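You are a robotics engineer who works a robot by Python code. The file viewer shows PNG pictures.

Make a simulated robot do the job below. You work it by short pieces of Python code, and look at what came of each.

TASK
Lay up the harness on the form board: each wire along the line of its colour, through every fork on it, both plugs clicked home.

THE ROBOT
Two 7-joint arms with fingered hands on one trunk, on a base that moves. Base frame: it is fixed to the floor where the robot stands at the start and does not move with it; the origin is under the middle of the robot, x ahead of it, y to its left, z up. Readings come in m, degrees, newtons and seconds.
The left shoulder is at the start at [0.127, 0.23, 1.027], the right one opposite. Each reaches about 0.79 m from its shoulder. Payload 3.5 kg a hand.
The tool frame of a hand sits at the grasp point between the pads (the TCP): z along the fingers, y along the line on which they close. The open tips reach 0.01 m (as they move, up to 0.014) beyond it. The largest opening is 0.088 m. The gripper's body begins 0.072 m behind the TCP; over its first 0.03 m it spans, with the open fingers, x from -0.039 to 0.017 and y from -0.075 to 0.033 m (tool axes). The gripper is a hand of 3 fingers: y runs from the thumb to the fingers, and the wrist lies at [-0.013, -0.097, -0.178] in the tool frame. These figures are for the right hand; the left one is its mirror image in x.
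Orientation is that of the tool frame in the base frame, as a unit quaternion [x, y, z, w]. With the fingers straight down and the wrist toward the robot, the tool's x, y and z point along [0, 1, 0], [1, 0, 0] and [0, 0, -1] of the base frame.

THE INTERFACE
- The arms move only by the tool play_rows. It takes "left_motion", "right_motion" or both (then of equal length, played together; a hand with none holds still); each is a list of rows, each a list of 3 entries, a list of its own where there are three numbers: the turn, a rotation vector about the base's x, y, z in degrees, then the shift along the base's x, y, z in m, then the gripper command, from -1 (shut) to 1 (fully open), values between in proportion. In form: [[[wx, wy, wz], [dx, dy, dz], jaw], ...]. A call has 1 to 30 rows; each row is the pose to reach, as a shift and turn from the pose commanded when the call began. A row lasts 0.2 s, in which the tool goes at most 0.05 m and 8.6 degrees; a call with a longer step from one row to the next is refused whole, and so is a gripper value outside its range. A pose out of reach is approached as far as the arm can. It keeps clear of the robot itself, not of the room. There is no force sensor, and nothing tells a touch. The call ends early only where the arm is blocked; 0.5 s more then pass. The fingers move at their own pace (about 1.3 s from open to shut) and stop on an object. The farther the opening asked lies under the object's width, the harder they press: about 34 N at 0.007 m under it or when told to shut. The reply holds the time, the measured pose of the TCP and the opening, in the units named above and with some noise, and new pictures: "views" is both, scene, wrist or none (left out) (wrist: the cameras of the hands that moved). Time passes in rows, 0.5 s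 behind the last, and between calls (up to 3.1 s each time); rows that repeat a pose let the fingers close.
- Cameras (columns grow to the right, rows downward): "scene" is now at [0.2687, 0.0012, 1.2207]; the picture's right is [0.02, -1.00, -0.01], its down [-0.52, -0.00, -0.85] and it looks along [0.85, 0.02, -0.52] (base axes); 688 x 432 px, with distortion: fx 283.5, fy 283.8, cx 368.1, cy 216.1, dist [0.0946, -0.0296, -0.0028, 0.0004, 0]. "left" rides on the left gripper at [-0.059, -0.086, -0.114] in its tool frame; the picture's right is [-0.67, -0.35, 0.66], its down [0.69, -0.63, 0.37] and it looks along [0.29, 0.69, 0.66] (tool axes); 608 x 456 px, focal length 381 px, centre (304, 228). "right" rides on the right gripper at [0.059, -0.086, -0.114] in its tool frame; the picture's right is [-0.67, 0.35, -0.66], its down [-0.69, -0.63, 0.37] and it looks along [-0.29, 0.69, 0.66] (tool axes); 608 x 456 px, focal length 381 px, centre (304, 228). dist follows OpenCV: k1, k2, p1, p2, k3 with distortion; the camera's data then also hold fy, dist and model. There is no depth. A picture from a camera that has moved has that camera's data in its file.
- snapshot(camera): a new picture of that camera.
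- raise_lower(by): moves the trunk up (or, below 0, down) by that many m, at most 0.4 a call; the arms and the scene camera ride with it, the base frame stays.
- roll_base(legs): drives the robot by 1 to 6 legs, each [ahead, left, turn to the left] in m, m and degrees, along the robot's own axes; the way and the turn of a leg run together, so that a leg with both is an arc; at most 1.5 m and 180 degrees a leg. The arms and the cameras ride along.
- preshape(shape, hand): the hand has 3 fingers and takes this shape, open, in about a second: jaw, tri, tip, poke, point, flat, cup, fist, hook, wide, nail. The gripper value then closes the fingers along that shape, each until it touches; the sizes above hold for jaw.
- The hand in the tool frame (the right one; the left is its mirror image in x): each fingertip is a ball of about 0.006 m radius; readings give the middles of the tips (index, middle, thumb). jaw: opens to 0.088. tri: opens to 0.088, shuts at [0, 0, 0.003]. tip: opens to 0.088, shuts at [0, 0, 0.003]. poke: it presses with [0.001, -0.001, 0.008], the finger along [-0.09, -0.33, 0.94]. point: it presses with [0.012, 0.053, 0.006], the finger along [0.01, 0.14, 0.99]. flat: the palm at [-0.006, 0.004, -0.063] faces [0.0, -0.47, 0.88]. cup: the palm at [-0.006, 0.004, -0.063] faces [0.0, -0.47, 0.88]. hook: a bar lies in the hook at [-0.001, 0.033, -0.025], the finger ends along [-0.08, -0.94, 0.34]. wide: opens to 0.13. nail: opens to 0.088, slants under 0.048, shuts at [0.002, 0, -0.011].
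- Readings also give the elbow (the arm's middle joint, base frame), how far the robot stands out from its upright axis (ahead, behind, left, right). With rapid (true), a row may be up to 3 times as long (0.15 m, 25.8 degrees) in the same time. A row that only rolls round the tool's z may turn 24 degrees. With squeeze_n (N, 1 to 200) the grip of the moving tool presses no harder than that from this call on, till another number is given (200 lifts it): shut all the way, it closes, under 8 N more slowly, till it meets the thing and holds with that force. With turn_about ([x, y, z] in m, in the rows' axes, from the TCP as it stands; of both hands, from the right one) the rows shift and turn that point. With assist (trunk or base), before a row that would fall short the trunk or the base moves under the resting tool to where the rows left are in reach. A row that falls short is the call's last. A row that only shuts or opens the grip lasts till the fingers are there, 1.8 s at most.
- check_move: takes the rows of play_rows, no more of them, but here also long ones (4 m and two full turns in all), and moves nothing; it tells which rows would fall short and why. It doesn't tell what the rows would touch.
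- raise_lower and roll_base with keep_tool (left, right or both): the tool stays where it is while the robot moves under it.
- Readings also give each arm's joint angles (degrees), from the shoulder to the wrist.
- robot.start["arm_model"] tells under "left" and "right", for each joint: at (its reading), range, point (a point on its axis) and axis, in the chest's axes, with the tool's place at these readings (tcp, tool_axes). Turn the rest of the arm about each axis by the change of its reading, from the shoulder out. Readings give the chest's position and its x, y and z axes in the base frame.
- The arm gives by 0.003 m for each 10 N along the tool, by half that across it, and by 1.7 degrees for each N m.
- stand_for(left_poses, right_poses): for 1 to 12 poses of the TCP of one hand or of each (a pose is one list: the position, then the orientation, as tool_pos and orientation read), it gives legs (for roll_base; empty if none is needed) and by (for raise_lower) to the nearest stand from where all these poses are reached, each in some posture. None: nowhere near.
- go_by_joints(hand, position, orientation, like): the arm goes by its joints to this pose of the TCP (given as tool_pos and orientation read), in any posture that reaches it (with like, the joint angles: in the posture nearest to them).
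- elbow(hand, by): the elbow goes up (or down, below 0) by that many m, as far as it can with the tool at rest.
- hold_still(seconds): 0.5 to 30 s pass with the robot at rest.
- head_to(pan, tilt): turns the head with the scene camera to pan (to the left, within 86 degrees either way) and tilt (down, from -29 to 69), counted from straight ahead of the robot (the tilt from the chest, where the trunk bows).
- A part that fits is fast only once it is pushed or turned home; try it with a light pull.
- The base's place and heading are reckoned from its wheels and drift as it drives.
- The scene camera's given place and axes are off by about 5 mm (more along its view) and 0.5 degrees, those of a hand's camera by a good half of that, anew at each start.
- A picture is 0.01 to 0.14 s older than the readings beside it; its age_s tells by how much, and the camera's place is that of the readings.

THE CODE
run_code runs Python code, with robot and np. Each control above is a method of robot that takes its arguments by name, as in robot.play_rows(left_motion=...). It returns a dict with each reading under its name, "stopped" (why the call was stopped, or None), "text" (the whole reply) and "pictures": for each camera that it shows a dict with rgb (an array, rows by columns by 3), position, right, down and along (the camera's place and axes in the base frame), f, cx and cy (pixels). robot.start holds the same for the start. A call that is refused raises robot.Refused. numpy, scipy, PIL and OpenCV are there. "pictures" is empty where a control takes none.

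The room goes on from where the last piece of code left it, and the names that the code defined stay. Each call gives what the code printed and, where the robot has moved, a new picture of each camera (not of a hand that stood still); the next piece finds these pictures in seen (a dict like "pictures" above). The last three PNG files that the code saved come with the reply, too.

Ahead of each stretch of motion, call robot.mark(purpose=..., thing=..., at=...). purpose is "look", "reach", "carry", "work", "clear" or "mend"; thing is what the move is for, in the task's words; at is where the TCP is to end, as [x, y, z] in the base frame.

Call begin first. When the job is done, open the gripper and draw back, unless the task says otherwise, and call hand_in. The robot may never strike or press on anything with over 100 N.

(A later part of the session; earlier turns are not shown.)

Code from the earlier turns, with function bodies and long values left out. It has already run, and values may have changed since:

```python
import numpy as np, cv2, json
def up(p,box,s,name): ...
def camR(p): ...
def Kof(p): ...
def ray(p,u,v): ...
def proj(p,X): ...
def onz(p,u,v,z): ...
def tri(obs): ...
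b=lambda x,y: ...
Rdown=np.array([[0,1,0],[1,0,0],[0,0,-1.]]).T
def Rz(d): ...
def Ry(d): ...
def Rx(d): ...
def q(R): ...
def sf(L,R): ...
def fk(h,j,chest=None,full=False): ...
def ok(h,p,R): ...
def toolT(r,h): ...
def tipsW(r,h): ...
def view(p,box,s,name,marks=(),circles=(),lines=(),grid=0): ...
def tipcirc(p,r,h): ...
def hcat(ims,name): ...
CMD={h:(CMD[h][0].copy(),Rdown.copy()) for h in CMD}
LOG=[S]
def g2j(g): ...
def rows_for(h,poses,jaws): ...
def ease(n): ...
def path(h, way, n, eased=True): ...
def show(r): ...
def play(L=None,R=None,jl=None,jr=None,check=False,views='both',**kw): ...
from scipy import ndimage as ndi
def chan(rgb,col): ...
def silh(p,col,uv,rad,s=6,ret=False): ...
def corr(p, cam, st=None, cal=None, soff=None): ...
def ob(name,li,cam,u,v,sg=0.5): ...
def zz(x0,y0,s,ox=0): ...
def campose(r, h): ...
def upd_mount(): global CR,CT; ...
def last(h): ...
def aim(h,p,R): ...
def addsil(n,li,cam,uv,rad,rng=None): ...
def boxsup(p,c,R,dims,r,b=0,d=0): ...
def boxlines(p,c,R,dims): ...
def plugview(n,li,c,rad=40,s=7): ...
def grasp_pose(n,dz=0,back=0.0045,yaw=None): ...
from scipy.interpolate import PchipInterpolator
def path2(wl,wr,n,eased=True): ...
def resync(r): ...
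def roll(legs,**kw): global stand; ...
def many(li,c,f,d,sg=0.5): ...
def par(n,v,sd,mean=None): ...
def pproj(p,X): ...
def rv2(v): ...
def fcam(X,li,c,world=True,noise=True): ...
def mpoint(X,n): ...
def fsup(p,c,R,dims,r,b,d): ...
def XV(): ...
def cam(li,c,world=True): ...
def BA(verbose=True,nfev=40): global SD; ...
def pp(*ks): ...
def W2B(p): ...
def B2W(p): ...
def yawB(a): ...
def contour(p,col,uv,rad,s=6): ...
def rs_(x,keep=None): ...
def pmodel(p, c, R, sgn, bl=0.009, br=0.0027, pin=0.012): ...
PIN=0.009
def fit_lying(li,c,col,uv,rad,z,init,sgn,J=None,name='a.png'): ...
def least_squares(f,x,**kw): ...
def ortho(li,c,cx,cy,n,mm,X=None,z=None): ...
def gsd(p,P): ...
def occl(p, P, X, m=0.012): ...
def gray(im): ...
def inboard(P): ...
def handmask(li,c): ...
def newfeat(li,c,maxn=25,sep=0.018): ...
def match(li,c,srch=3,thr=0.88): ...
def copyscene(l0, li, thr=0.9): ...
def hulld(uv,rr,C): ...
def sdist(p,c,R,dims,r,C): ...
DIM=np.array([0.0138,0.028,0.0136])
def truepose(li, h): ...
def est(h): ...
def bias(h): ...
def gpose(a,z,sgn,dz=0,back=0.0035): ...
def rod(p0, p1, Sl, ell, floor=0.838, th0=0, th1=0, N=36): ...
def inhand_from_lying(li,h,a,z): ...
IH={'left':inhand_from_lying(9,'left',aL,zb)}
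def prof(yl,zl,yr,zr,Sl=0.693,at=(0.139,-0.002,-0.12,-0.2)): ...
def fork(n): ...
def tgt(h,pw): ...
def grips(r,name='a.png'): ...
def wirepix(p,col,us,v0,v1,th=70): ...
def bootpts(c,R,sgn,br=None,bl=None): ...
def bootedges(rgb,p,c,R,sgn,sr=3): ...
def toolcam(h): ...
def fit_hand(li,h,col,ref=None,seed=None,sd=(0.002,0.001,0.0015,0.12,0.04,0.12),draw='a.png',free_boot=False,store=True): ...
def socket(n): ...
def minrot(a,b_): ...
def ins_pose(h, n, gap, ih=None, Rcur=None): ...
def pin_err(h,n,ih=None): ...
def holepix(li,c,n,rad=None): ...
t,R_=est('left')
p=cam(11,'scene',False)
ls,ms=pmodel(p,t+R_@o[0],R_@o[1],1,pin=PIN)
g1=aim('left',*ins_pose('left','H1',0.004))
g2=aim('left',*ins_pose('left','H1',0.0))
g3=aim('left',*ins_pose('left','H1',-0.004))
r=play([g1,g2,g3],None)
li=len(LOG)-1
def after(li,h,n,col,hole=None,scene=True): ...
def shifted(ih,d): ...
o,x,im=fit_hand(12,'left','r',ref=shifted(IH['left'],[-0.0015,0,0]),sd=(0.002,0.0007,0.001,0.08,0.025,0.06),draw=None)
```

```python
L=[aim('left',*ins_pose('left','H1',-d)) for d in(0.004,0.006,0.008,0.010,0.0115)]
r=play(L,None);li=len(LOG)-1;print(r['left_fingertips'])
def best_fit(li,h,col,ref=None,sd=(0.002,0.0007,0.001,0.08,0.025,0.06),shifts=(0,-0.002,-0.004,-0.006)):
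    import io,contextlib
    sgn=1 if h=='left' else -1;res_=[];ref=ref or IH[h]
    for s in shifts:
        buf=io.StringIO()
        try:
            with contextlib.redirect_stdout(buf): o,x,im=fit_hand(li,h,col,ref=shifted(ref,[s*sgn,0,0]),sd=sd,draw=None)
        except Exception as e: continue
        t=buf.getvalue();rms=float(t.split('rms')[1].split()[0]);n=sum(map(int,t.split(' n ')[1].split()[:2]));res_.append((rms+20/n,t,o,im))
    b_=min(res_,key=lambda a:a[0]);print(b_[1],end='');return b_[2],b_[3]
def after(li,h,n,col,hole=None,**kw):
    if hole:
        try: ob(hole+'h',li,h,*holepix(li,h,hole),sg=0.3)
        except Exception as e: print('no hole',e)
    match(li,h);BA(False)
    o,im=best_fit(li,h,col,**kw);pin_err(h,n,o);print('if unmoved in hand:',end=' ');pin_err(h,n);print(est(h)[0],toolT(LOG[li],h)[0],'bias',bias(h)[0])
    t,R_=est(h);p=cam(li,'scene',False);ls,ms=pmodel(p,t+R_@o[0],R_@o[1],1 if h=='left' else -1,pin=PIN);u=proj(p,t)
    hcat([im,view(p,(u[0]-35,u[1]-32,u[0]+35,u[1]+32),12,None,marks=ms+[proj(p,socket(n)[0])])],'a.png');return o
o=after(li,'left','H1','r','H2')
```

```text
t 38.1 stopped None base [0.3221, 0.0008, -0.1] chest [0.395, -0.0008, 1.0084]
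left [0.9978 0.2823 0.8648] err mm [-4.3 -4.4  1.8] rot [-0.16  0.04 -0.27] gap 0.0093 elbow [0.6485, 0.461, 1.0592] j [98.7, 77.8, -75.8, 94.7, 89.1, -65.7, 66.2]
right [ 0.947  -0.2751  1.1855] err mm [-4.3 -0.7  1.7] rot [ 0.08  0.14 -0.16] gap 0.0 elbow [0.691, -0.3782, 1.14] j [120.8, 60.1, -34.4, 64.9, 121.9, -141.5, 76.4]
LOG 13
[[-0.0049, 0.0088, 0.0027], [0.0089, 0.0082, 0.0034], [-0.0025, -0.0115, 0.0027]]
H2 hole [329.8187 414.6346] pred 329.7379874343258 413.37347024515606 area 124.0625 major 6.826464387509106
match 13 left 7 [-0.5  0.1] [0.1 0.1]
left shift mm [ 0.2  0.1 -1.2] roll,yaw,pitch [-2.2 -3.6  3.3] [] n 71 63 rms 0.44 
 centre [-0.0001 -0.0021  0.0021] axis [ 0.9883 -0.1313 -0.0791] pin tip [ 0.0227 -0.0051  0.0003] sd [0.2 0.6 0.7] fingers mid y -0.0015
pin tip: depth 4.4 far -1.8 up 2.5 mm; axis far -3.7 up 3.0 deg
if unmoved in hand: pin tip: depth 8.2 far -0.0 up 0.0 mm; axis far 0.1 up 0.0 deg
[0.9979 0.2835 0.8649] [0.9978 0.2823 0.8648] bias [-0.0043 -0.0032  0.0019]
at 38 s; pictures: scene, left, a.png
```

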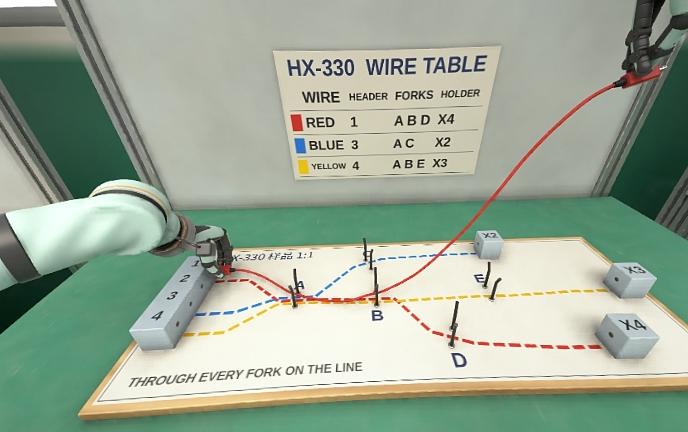

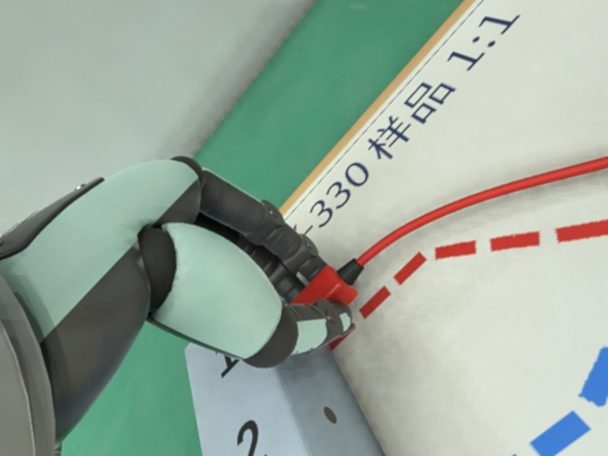

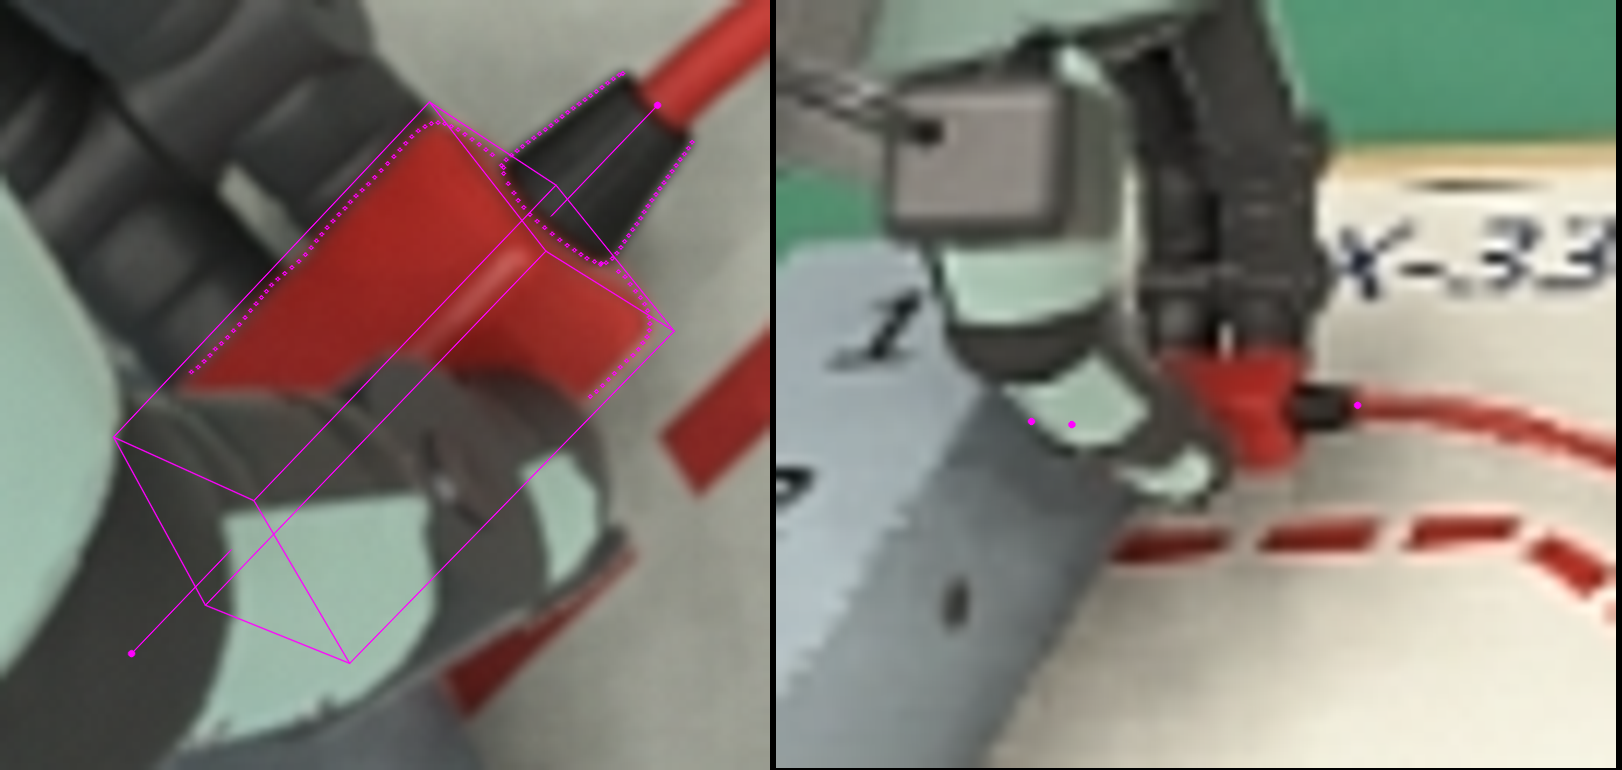

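```python
P,ax=socket('H1');t,Rl=CMD['left']
L=[(t+ax*d,Rl) for d in(0.0,0.002,0.004,0.0055)]
r=play(L,None,-1,squeeze_n=22);li=len(LOG)-1;print(r['left_fingertips'])
o=after(li,'left','H1','r','H2',shifts=(-0.002,-0.004,-0.006,-0.008))
```

```text
t 39.3 stopped None base [0.322, 0.0008, 0.0] chest [0.3949, -0.0013, 1.0084]
left [0.9971 0.2887 0.8648] err mm [-4.7 -3.5  1.8] rot [-0.16  0.04 -0.27] gap 0.0054 elbow [0.6484, 0.4639, 1.0564] j [98.4, 78.4, -75.6, 94.5, 89.5, -65.3, 65.2]
right [ 0.947  -0.2756  1.1852] err mm [-4.3 -1.2  1.4] rot [ 0.08  0.14 -0.16] gap 0.0 elbow [0.69, -0.3743, 1.1373] j [120.7, 60.1, -34.4, 64.9, 121.9, -141.5, 76.4]
LOG 14
[[-0.0067, 0.0088, 0.0032], [0.0095, 0.0082, 0.0033], [-0.0025, -0.0115, 0.0027]]
H2 hole [339.2776 405.3127] pred 339.9229305201641 404.67125350690856 area 117.0625 major 6.884809757094824
match 14 left 7 [0.  0.1] [0.1 0.1]
left shift mm [ 1.4  0.1 -0.7] roll,yaw,pitch [-1.9 -2.   2.8] [] n 67 63 rms 0.38 
 centre [-0.0009 -0.0021  0.0026] axis [ 0.9923 -0.1023 -0.0716] pin tip [ 0.0219 -0.0045  0.001 ] sd [0.2 0.5 0.6] fingers mid y -0.0015
pin tip: depth 8.4 far -1.6 up 2.4 mm; axis far -2.0 up 2.7 deg
if unmoved in hand: pin tip: depth 13.0 far -0.5 up 0.6 mm; axis far 0.1 up 0.1 deg
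[0.9971 0.2882 0.8655] [0.9971 0.2887 0.8648] bias [-0.0048 -0.004   0.0024]
at 39 s; pictures: scene, left, a.png
```

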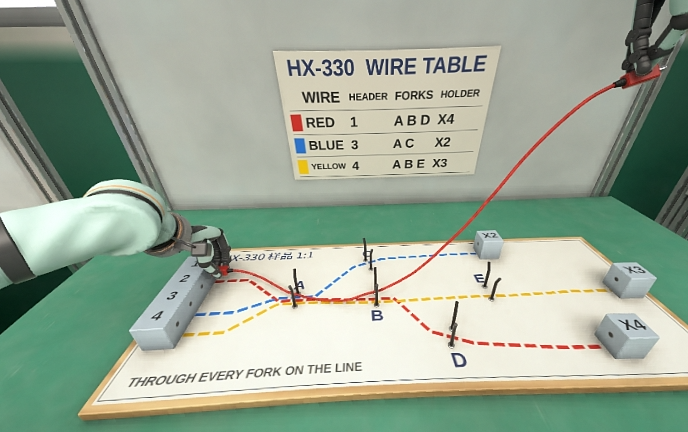

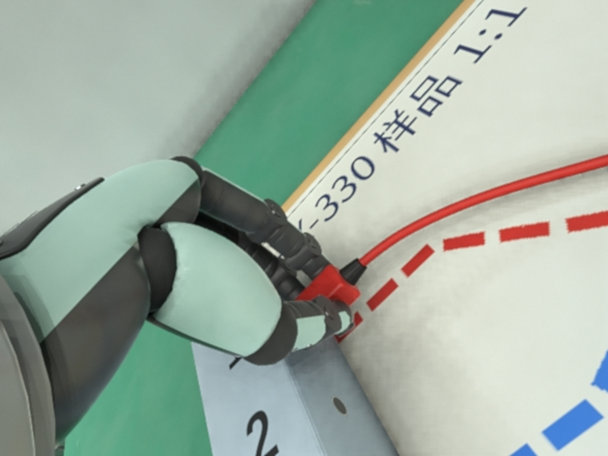

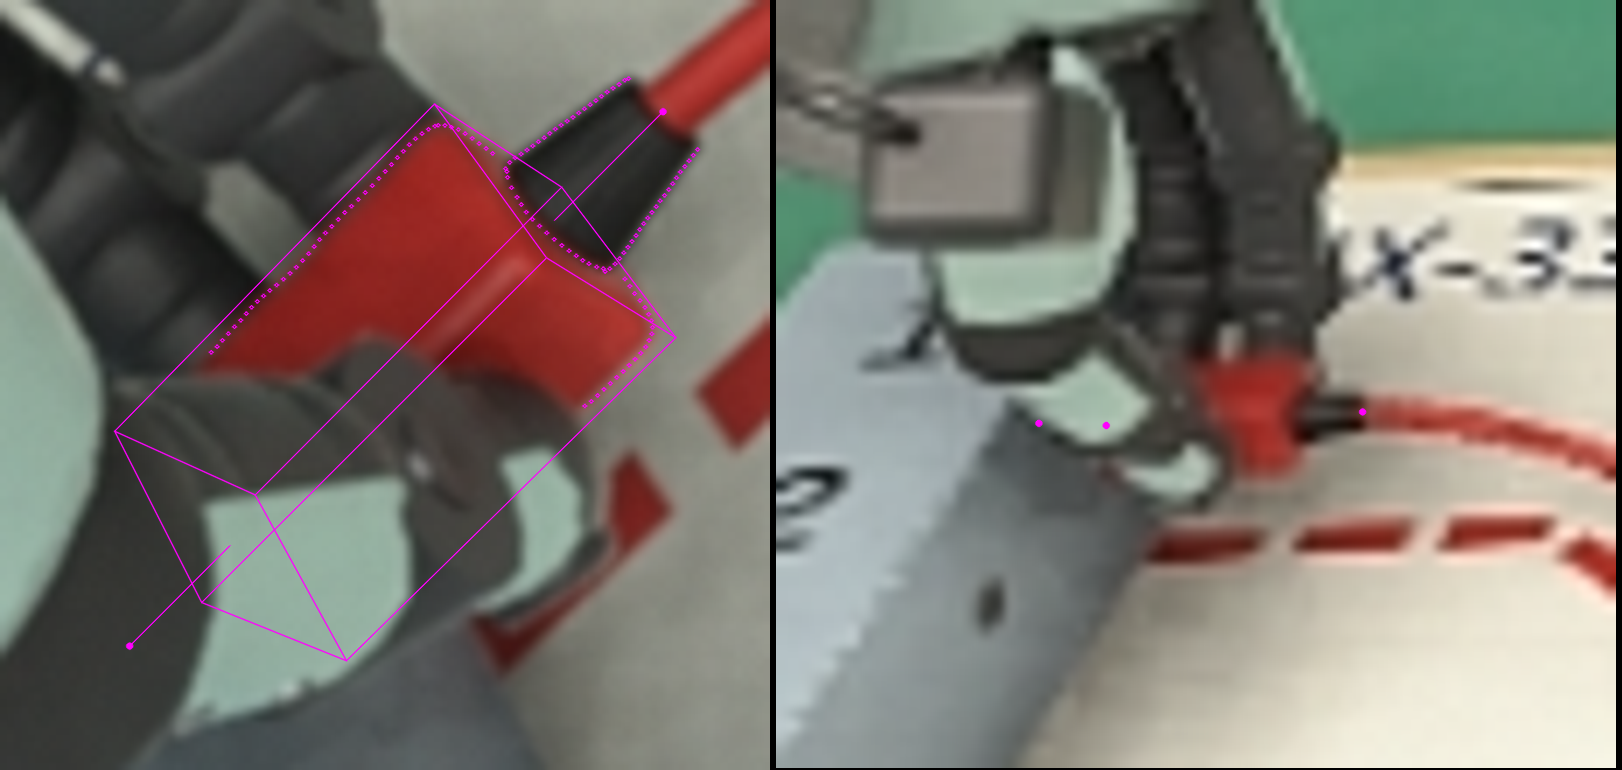

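```python
IH['left']=o
t,Rl=CMD['left']
L=[(t+ax*d,Rl) for d in(0.0015,0.0015,-0.002,-0.005,-0.007)]
r=play(L,None,-1);li=len(LOG)-1;print(r['left_fingertips'])
o=after(li,'left','H1','r','H2',shifts=(0.004,0.002,0,-0.002))
```

```text
t 40.6 stopped None base [0.322, 0.0009, 0.0] chest [0.3952, 0.0023, 1.0099]
left [0.9974 0.2873 0.8646] err mm [-4.8  2.1  1.6] rot [-0.08  0.13  0.05] gap 0.0055 elbow [0.6498, 0.4632, 1.0552] j [98.6, 77.9, -75.7, 94.7, 89.0, -66.0, 66.2]
right [ 0.9469 -0.2725  1.1872] err mm [-4.4  1.9  3.4] rot [-0.    0.06 -0.  ] gap 0.0 elbow [0.69, -0.3743, 1.1373] j [120.7, 60.1, -34.4, 64.8, 121.8, -141.5, 76.3]
LOG 15
[[-0.0073, 0.0091, 0.0025], [0.0095, 0.0082, 0.0033], [-0.0016, -0.0115, 0.0021]]
H2 hole [336.3264 406.5942] pred 337.66332335758784 411.4856248339569 area 121.1875 major 6.8218528222887524
match 15 left 8 [ 1.7 -0.7] [0.2 0.1]
left shift mm [ 1.6 -0.3  0.1] roll,yaw,pitch [ 1.4  2.4 -0.3] [] n 70 63 rms 0.35 
 centre [ 0.0007 -0.0024  0.0027] axis [ 0.9961 -0.0584 -0.0676] pin tip [ 0.0236 -0.0037  0.0012] sd [0.2 0.5 0.6] fingers mid y -0.0014
pin tip: depth 8.9 far -0.9 up 2.0 mm; axis far 0.3 up 2.6 deg
if unmoved in hand: pin tip: depth 7.3 far -1.8 up 2.1 mm; axis far -2.3 up 2.7 deg
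[0.9972 0.2873 0.8652] [0.9974 0.2873 0.8646] bias [-0.0051  0.002   0.0021]
at 41 s; pictures: scene, a.png
```

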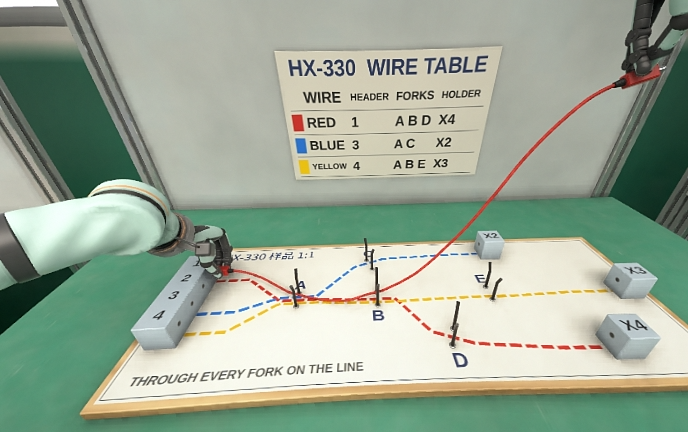

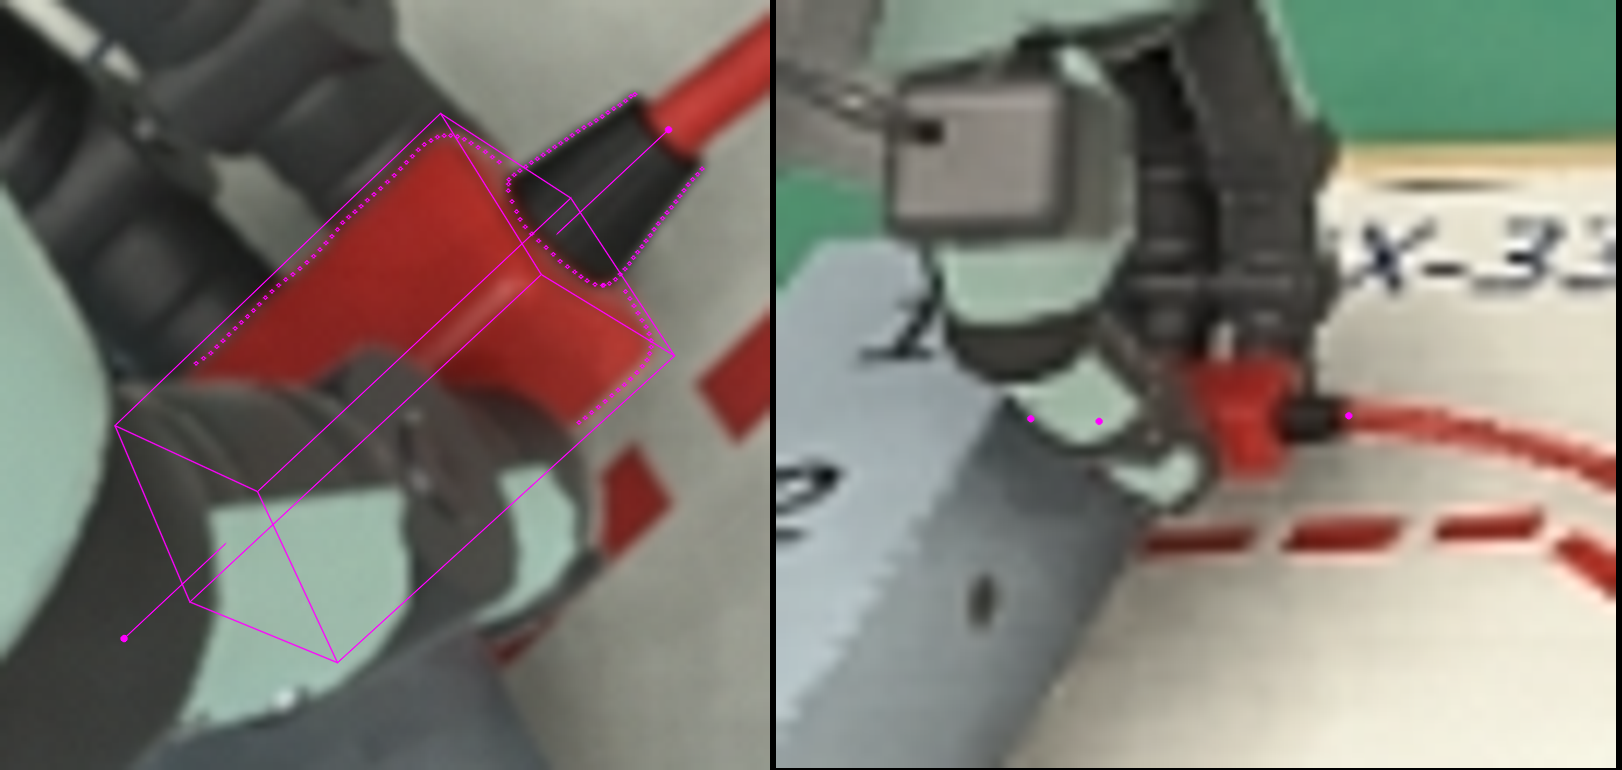

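```python
p=cam(15,'scene')
for u,v in wirepix(p,'r',range(385,500,12),180,296,60):
    o_,d=ray(p,u,v);print(o_+d*(0.946-o_[0])/d[0],end='')
t,Rl=CMD['left'];t=t+ax*0.002
robot.mark(purpose='clear',thing='red plug in header port 1',at=[0.76,0.41,0.97])
L=[(t,Rl),(t+[0,-0.002,0.008],Rl),(t+[-0.002,-0.008,0.025],Rl),(t+[-0.006,-0.014,0.048],Rl),(t+[-0.01,-0.016,0.065],Rl)]
r=play(L,None,g2j(0.03));li=len(LOG)-1
match(li,'left');match(li,'scene');BA(False)
def seat(li,n,c,rad,s):
    P,ax=socket(n);sgn=1 if n[0]=='H' else -1;R=np.c_[np.cross(ax*sgn,[0,0,1]),ax*sgn,[0,0,1]];p=cam(li,c,False);cc=P-ax*DIM[1]/2;u=proj(p,cc);ls,ms=pmodel(p,cc,R,sgn,pin=0)
    bx=(u[0]-rad,u[1]-rad,u[0]+rad,u[1]+rad);return view(p,bx,s,None),view(p,bx,s,None,lines=ls,marks=ms)
hcat(seat(li,'H1','left',55,7),'a.png');hcat(seat(li,'H1','scene',25,14),'b.png')
```

```text
[ 0.946  -0.0157  0.8609][ 0.946  -0.0358  0.8743][ 0.946  -0.0551  0.8893][ 0.946  -0.0735  0.9075][ 0.946  -0.0907  0.9282][ 0.946  -0.1066  0.9515][ 0.946  -0.1217  0.9726][ 0.946  -0.1354  0.9952][ 0.946 -0.148  1.018][ 0.946  -0.1595  1.0399]t 42.0 stopped None base [0.322, 0.0008, 0.0] chest [0.3954, 0.0023, 1.0098]
left [0.9854 0.2729 0.929 ] err mm [-6.7  1.7  1. ] rot [-0.08  0.12 -0.11] gap 0.029 elbow [0.6465, 0.4586, 1.0801] j [105.6, 78.9, -73.4, 96.0, 97.2, -75.9, 68.3]
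right [ 0.9468 -0.2729  1.1871] err mm [-4.5  1.5  3.3] rot [ 0.08  0.14 -0.09] gap 0.0 elbow [0.69, -0.3743, 1.1373] j [120.7, 60.1, -34.4, 64.8, 121.9, -141.5, 76.3]
LOG 16
match 16 left 7 [-0.5  0.9] [0.2 0.2]
match 16 scene 43 [-0.1 -0.2] [0.2 0.3]
at 42 s; pictures: scene, left, a.png, b.png
```

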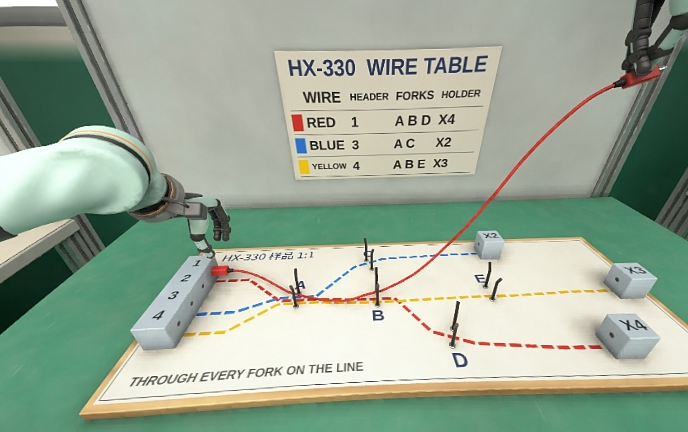

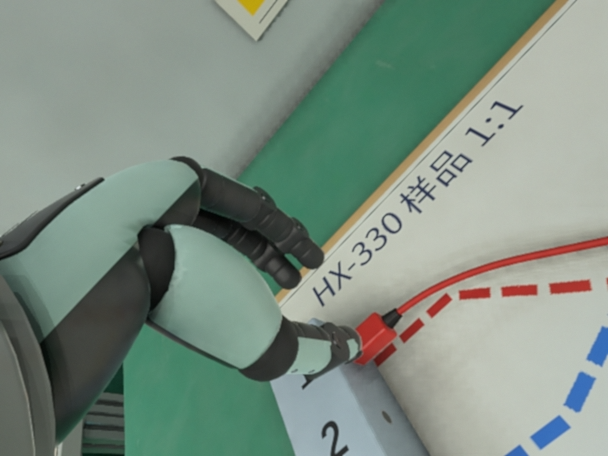

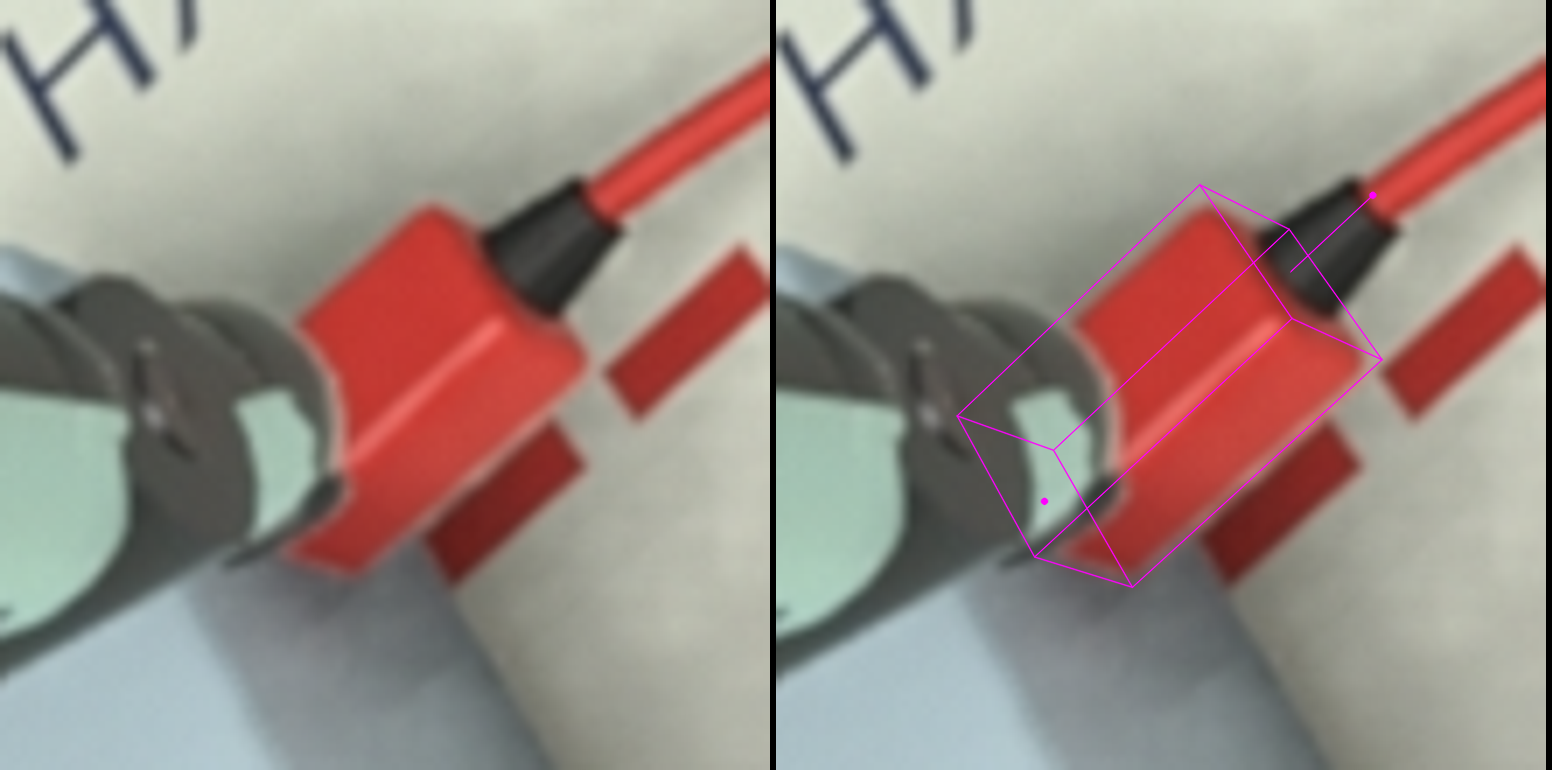

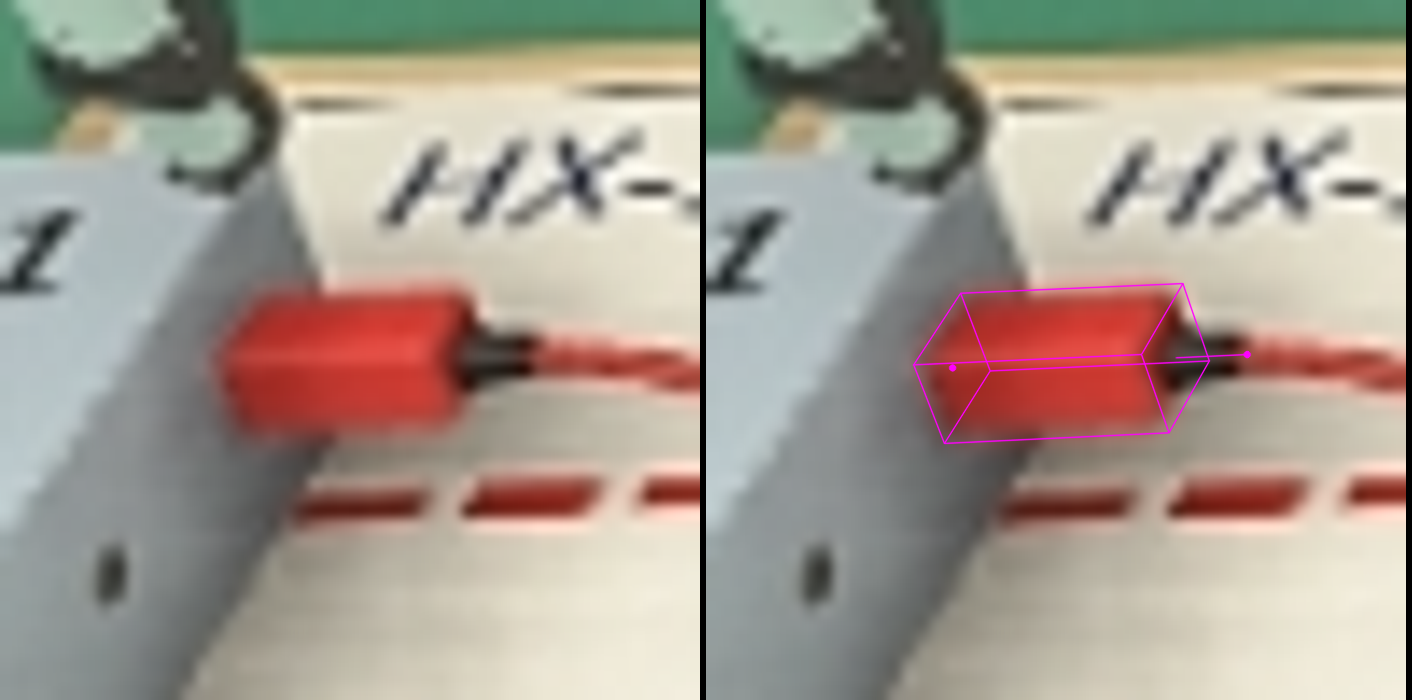

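```python
robot.mark(purpose='carry',thing='red wire into fork D',at=[0.75,-0.325,1.03])
L,R=path2([(tgt('left',[0.90,0.33,0.98]),None),(tgt('left',[0.77,0.41,0.98]),Rz(3.5)@Ry(-2)@Rdown)],[(tgt('right',[0.875,-0.268,1.172]),None),(tgt('right',[0.80,-0.245,1.16]),None)],9)
c=play(L,R,check=True)
if 'every row is in reach' in c['text']:
    r=play(L,R);grips(r);li=len(LOG)-1
    view(r['pictures']['scene'],(330,200,600,380),5,'b.png');
```

```text
every row is in reach
left fingertips at the last pose, as now bent (base frame): [[0.796, 0.407, 0.977], [0.795, 0.422, 0.977], [0.752, 0.409, 0.975]]
right fingertips at the last pose, as now bent (base frame): [[0.793, -0.239, 1.162], [0.819, -0.253, 1.152], [0.802, -0.248, 1.162]]
t 44.9 stopped None base [0.322, 0.0008, 0.0] chest [0.3938, 0.0014, 1.0087]
left [0.7742 0.4117 0.9792] err mm [-5.2  1.8  1. ] rot [-0.06  0.21 -0.18] gap 0.0298 elbow [0.4006, 0.5203, 1.1077] j [108.3, 128.4, -72.4, 126.9, 117.1, -74.9, 53.5]
right [ 0.7984 -0.2435  1.1619] err mm [-6.5  0.5  3.1] rot [ 0.08  0.14 -0.09] gap 0.0 elbow [0.6042, -0.4574, 1.1506] j [126.1, 83.4, -47.1, 104.5, 148.3, -136.6, 101.1]
LOG 17
[[-0.0051, 0.0208, 0.0035], [0.0091, 0.0208, 0.0022], [-0.0001, -0.022, 0.0031]]
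[[0.0039, -0.0069, -0.001], [-0.0113, 0.0183, 0.0089], [-0.0051, 0.0016, -0.0006]]
at 45 s; pictures: scene, right, left, a.png, b.png
```

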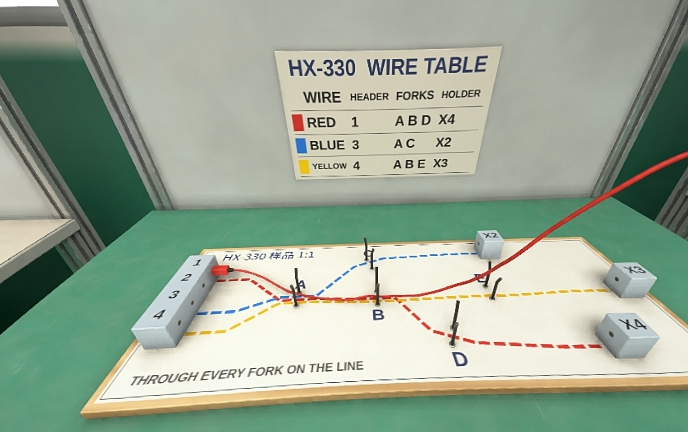

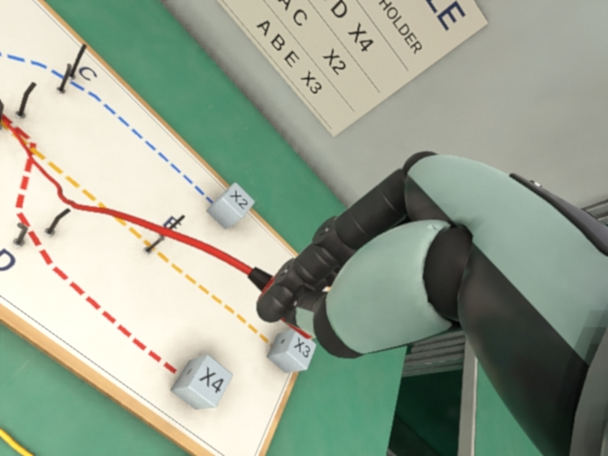

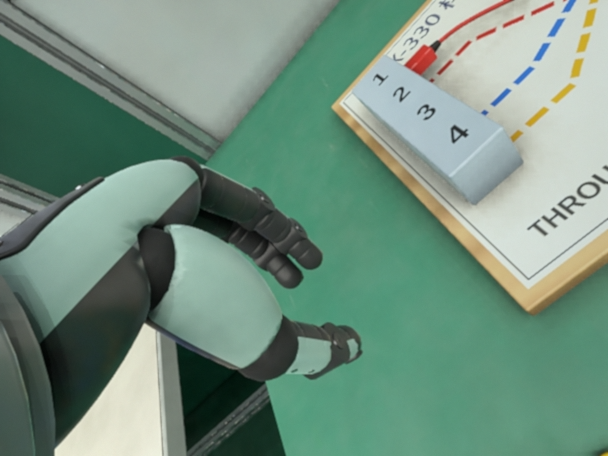

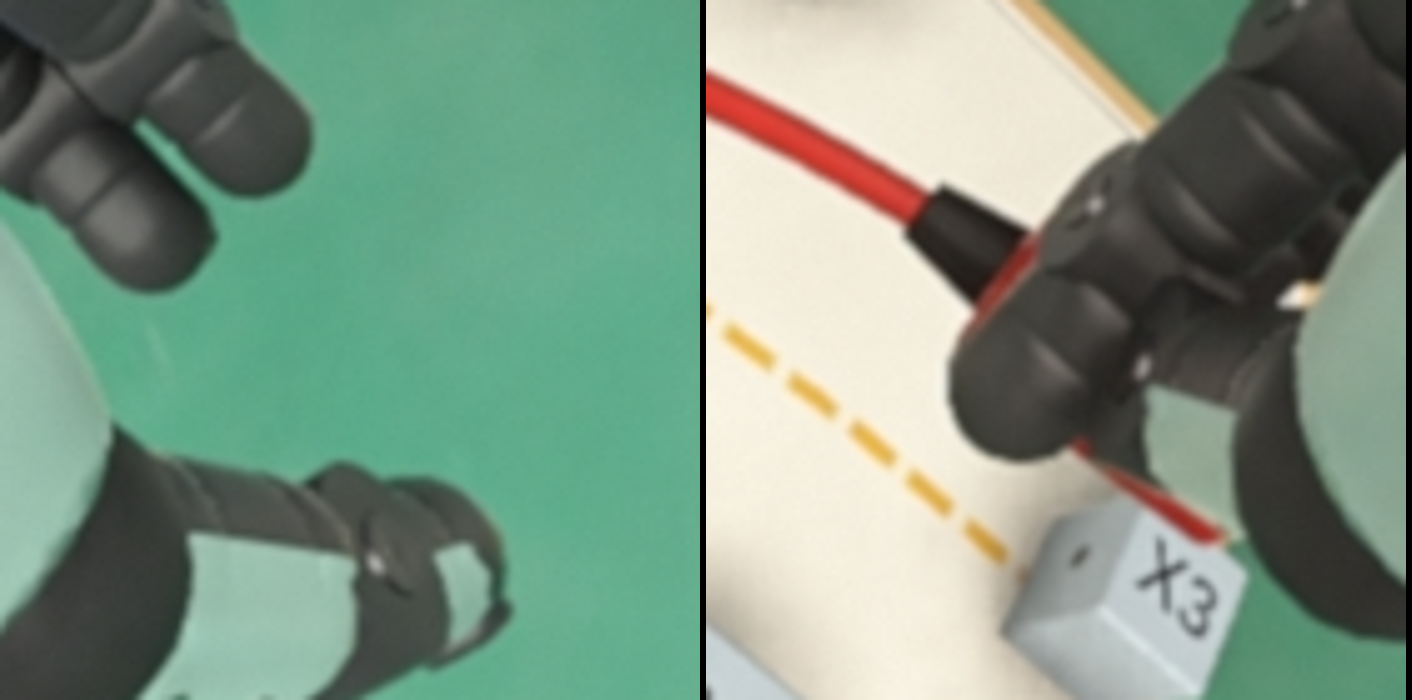

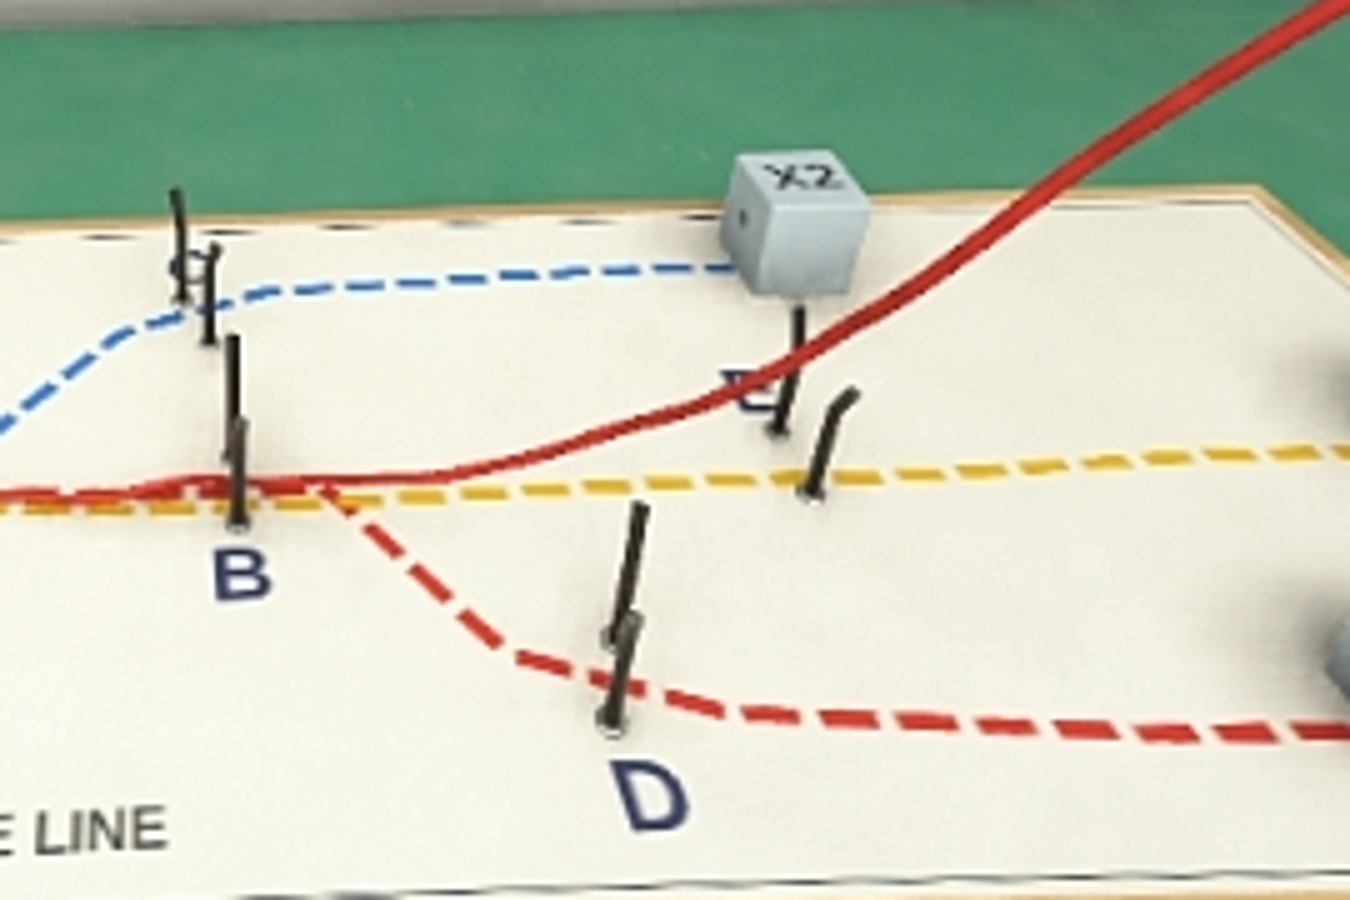

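```python
def wire3d(li,h,sp,hp,zr=(0.835,1.25)):
    ps,ph=cam(li,'scene'),cam(li,h);hp=np.array(hp,float);s=np.r_[0,np.cumsum(np.linalg.norm(np.diff(hp,axis=0),axis=1))];dense=PchipInterpolator(s,hp)(np.linspace(0,s[-1],600));out=[]
    for u,v in sp:
        o,d=ray(ps,u,v);ts=np.linspace(0.15,(zr[0]-o[2])/d[2] if d[2]<-0.3 else 0.6,500);Q=o+ts[:,None]*d;uv=proj(ph,Q);D=np.linalg.norm(uv[:,None]-dense[None],axis=2).min(1);k=D.argmin();out.append(np.r_[Q[k],D[k]])
    return np.array(out)
view(LOG[17]['pictures']['right'],(0,70,270,290),5,'a.png')
f=zz(330,200,5);sp=[f(*xy) for xy in[(300,484),(430,477),(520,458),(620,431),(720,398),(800,357),(900,296),(1000,222),(1100,153),(1200,89),(1300,26)]]
hp=[(5,120),(20,139),(35,160),(50,176),(61,191),(64,201),(80,207),(100,210),(130,219),(165,231),(200,246),(248,272)]
print(wire3d(17,'right',sp,hp))
```

```text
[[ 0.9321 -0.0232  0.8562  0.1711]
 [ 0.913  -0.0627  0.8804  0.1667]
 [ 0.9003 -0.0863  0.9023  0.242 ]
 [ 0.8847 -0.1082  0.9295  0.0898]
 [ 0.8651 -0.1242  0.9611  0.1566]
 [ 0.8498 -0.1331  0.989   0.2223]
 [ 0.8611 -0.158   0.9985  0.0793]
 [ 0.8188 -0.1469  1.052   0.1195]
 [ 0.8072 -0.1518  1.076   0.1811]
 [ 0.8153 -0.17    1.0843  0.1047]
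 [ 0.8105 -0.1777  1.0996  0.0393]]
at 45 s; pictures: a.png
```

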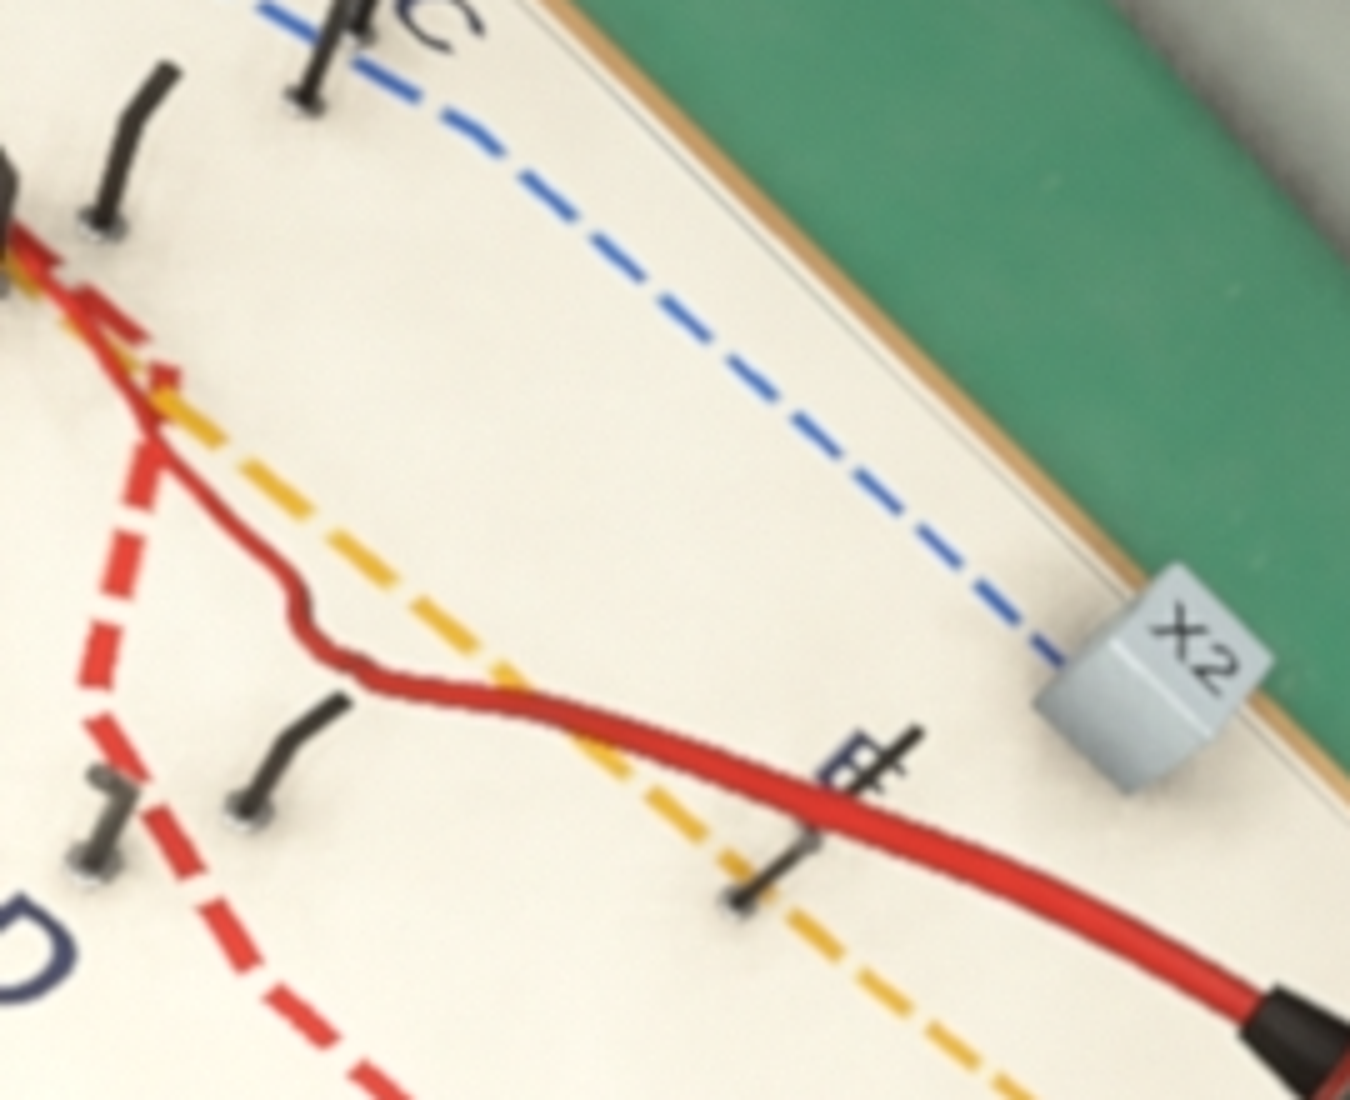

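```python
R=path('right',[(tgt('right',[0.762,-0.278,1.10]),None),(tgt('right',[0.738,-0.318,1.015]),None)],8)
c=play(None,R,check=True)
if 'every row is in reach' in c['text']:
    r=play(None,R);li=len(LOG)-1;print(r['right_fingertips'])
    view(r['pictures']['scene'],(330,250,600,430),5,'b.png');
```

```text
every row is in reach
right fingertips at the last pose, as now bent (base frame): [[0.733, -0.312, 1.015], [0.759, -0.326, 1.006], [0.743, -0.321, 1.016]]
t 46.9 stopped None base [0.3221, 0.0008, 0.0] chest [0.3933, 0.0012, 1.0085]
left [0.7742 0.4114 0.9793] err mm [-5.2  1.5  1.1] rot [-0.06  0.21 -0.18] gap 0.0298 elbow [0.3989, 0.5166, 1.105] j [108.2, 128.2, -72.5, 126.8, 117.0, -74.9, 53.5]
right [ 0.7382 -0.3166  1.0157] err mm [-7.1  0.1  3.6] rot [-0.    0.06  0.16] gap 0.0 elbow [0.4192, -0.5119, 1.126] j [97.1, 123.2, -45.4, 134.6, 130.1, -84.9, 66.8]
LOG 18
[[0.0039, -0.0069, -0.001], [-0.0113, 0.0183, 0.0089], [-0.0051, 0.0016, -0.0006]]
at 47 s; pictures: scene, right, b.png
```

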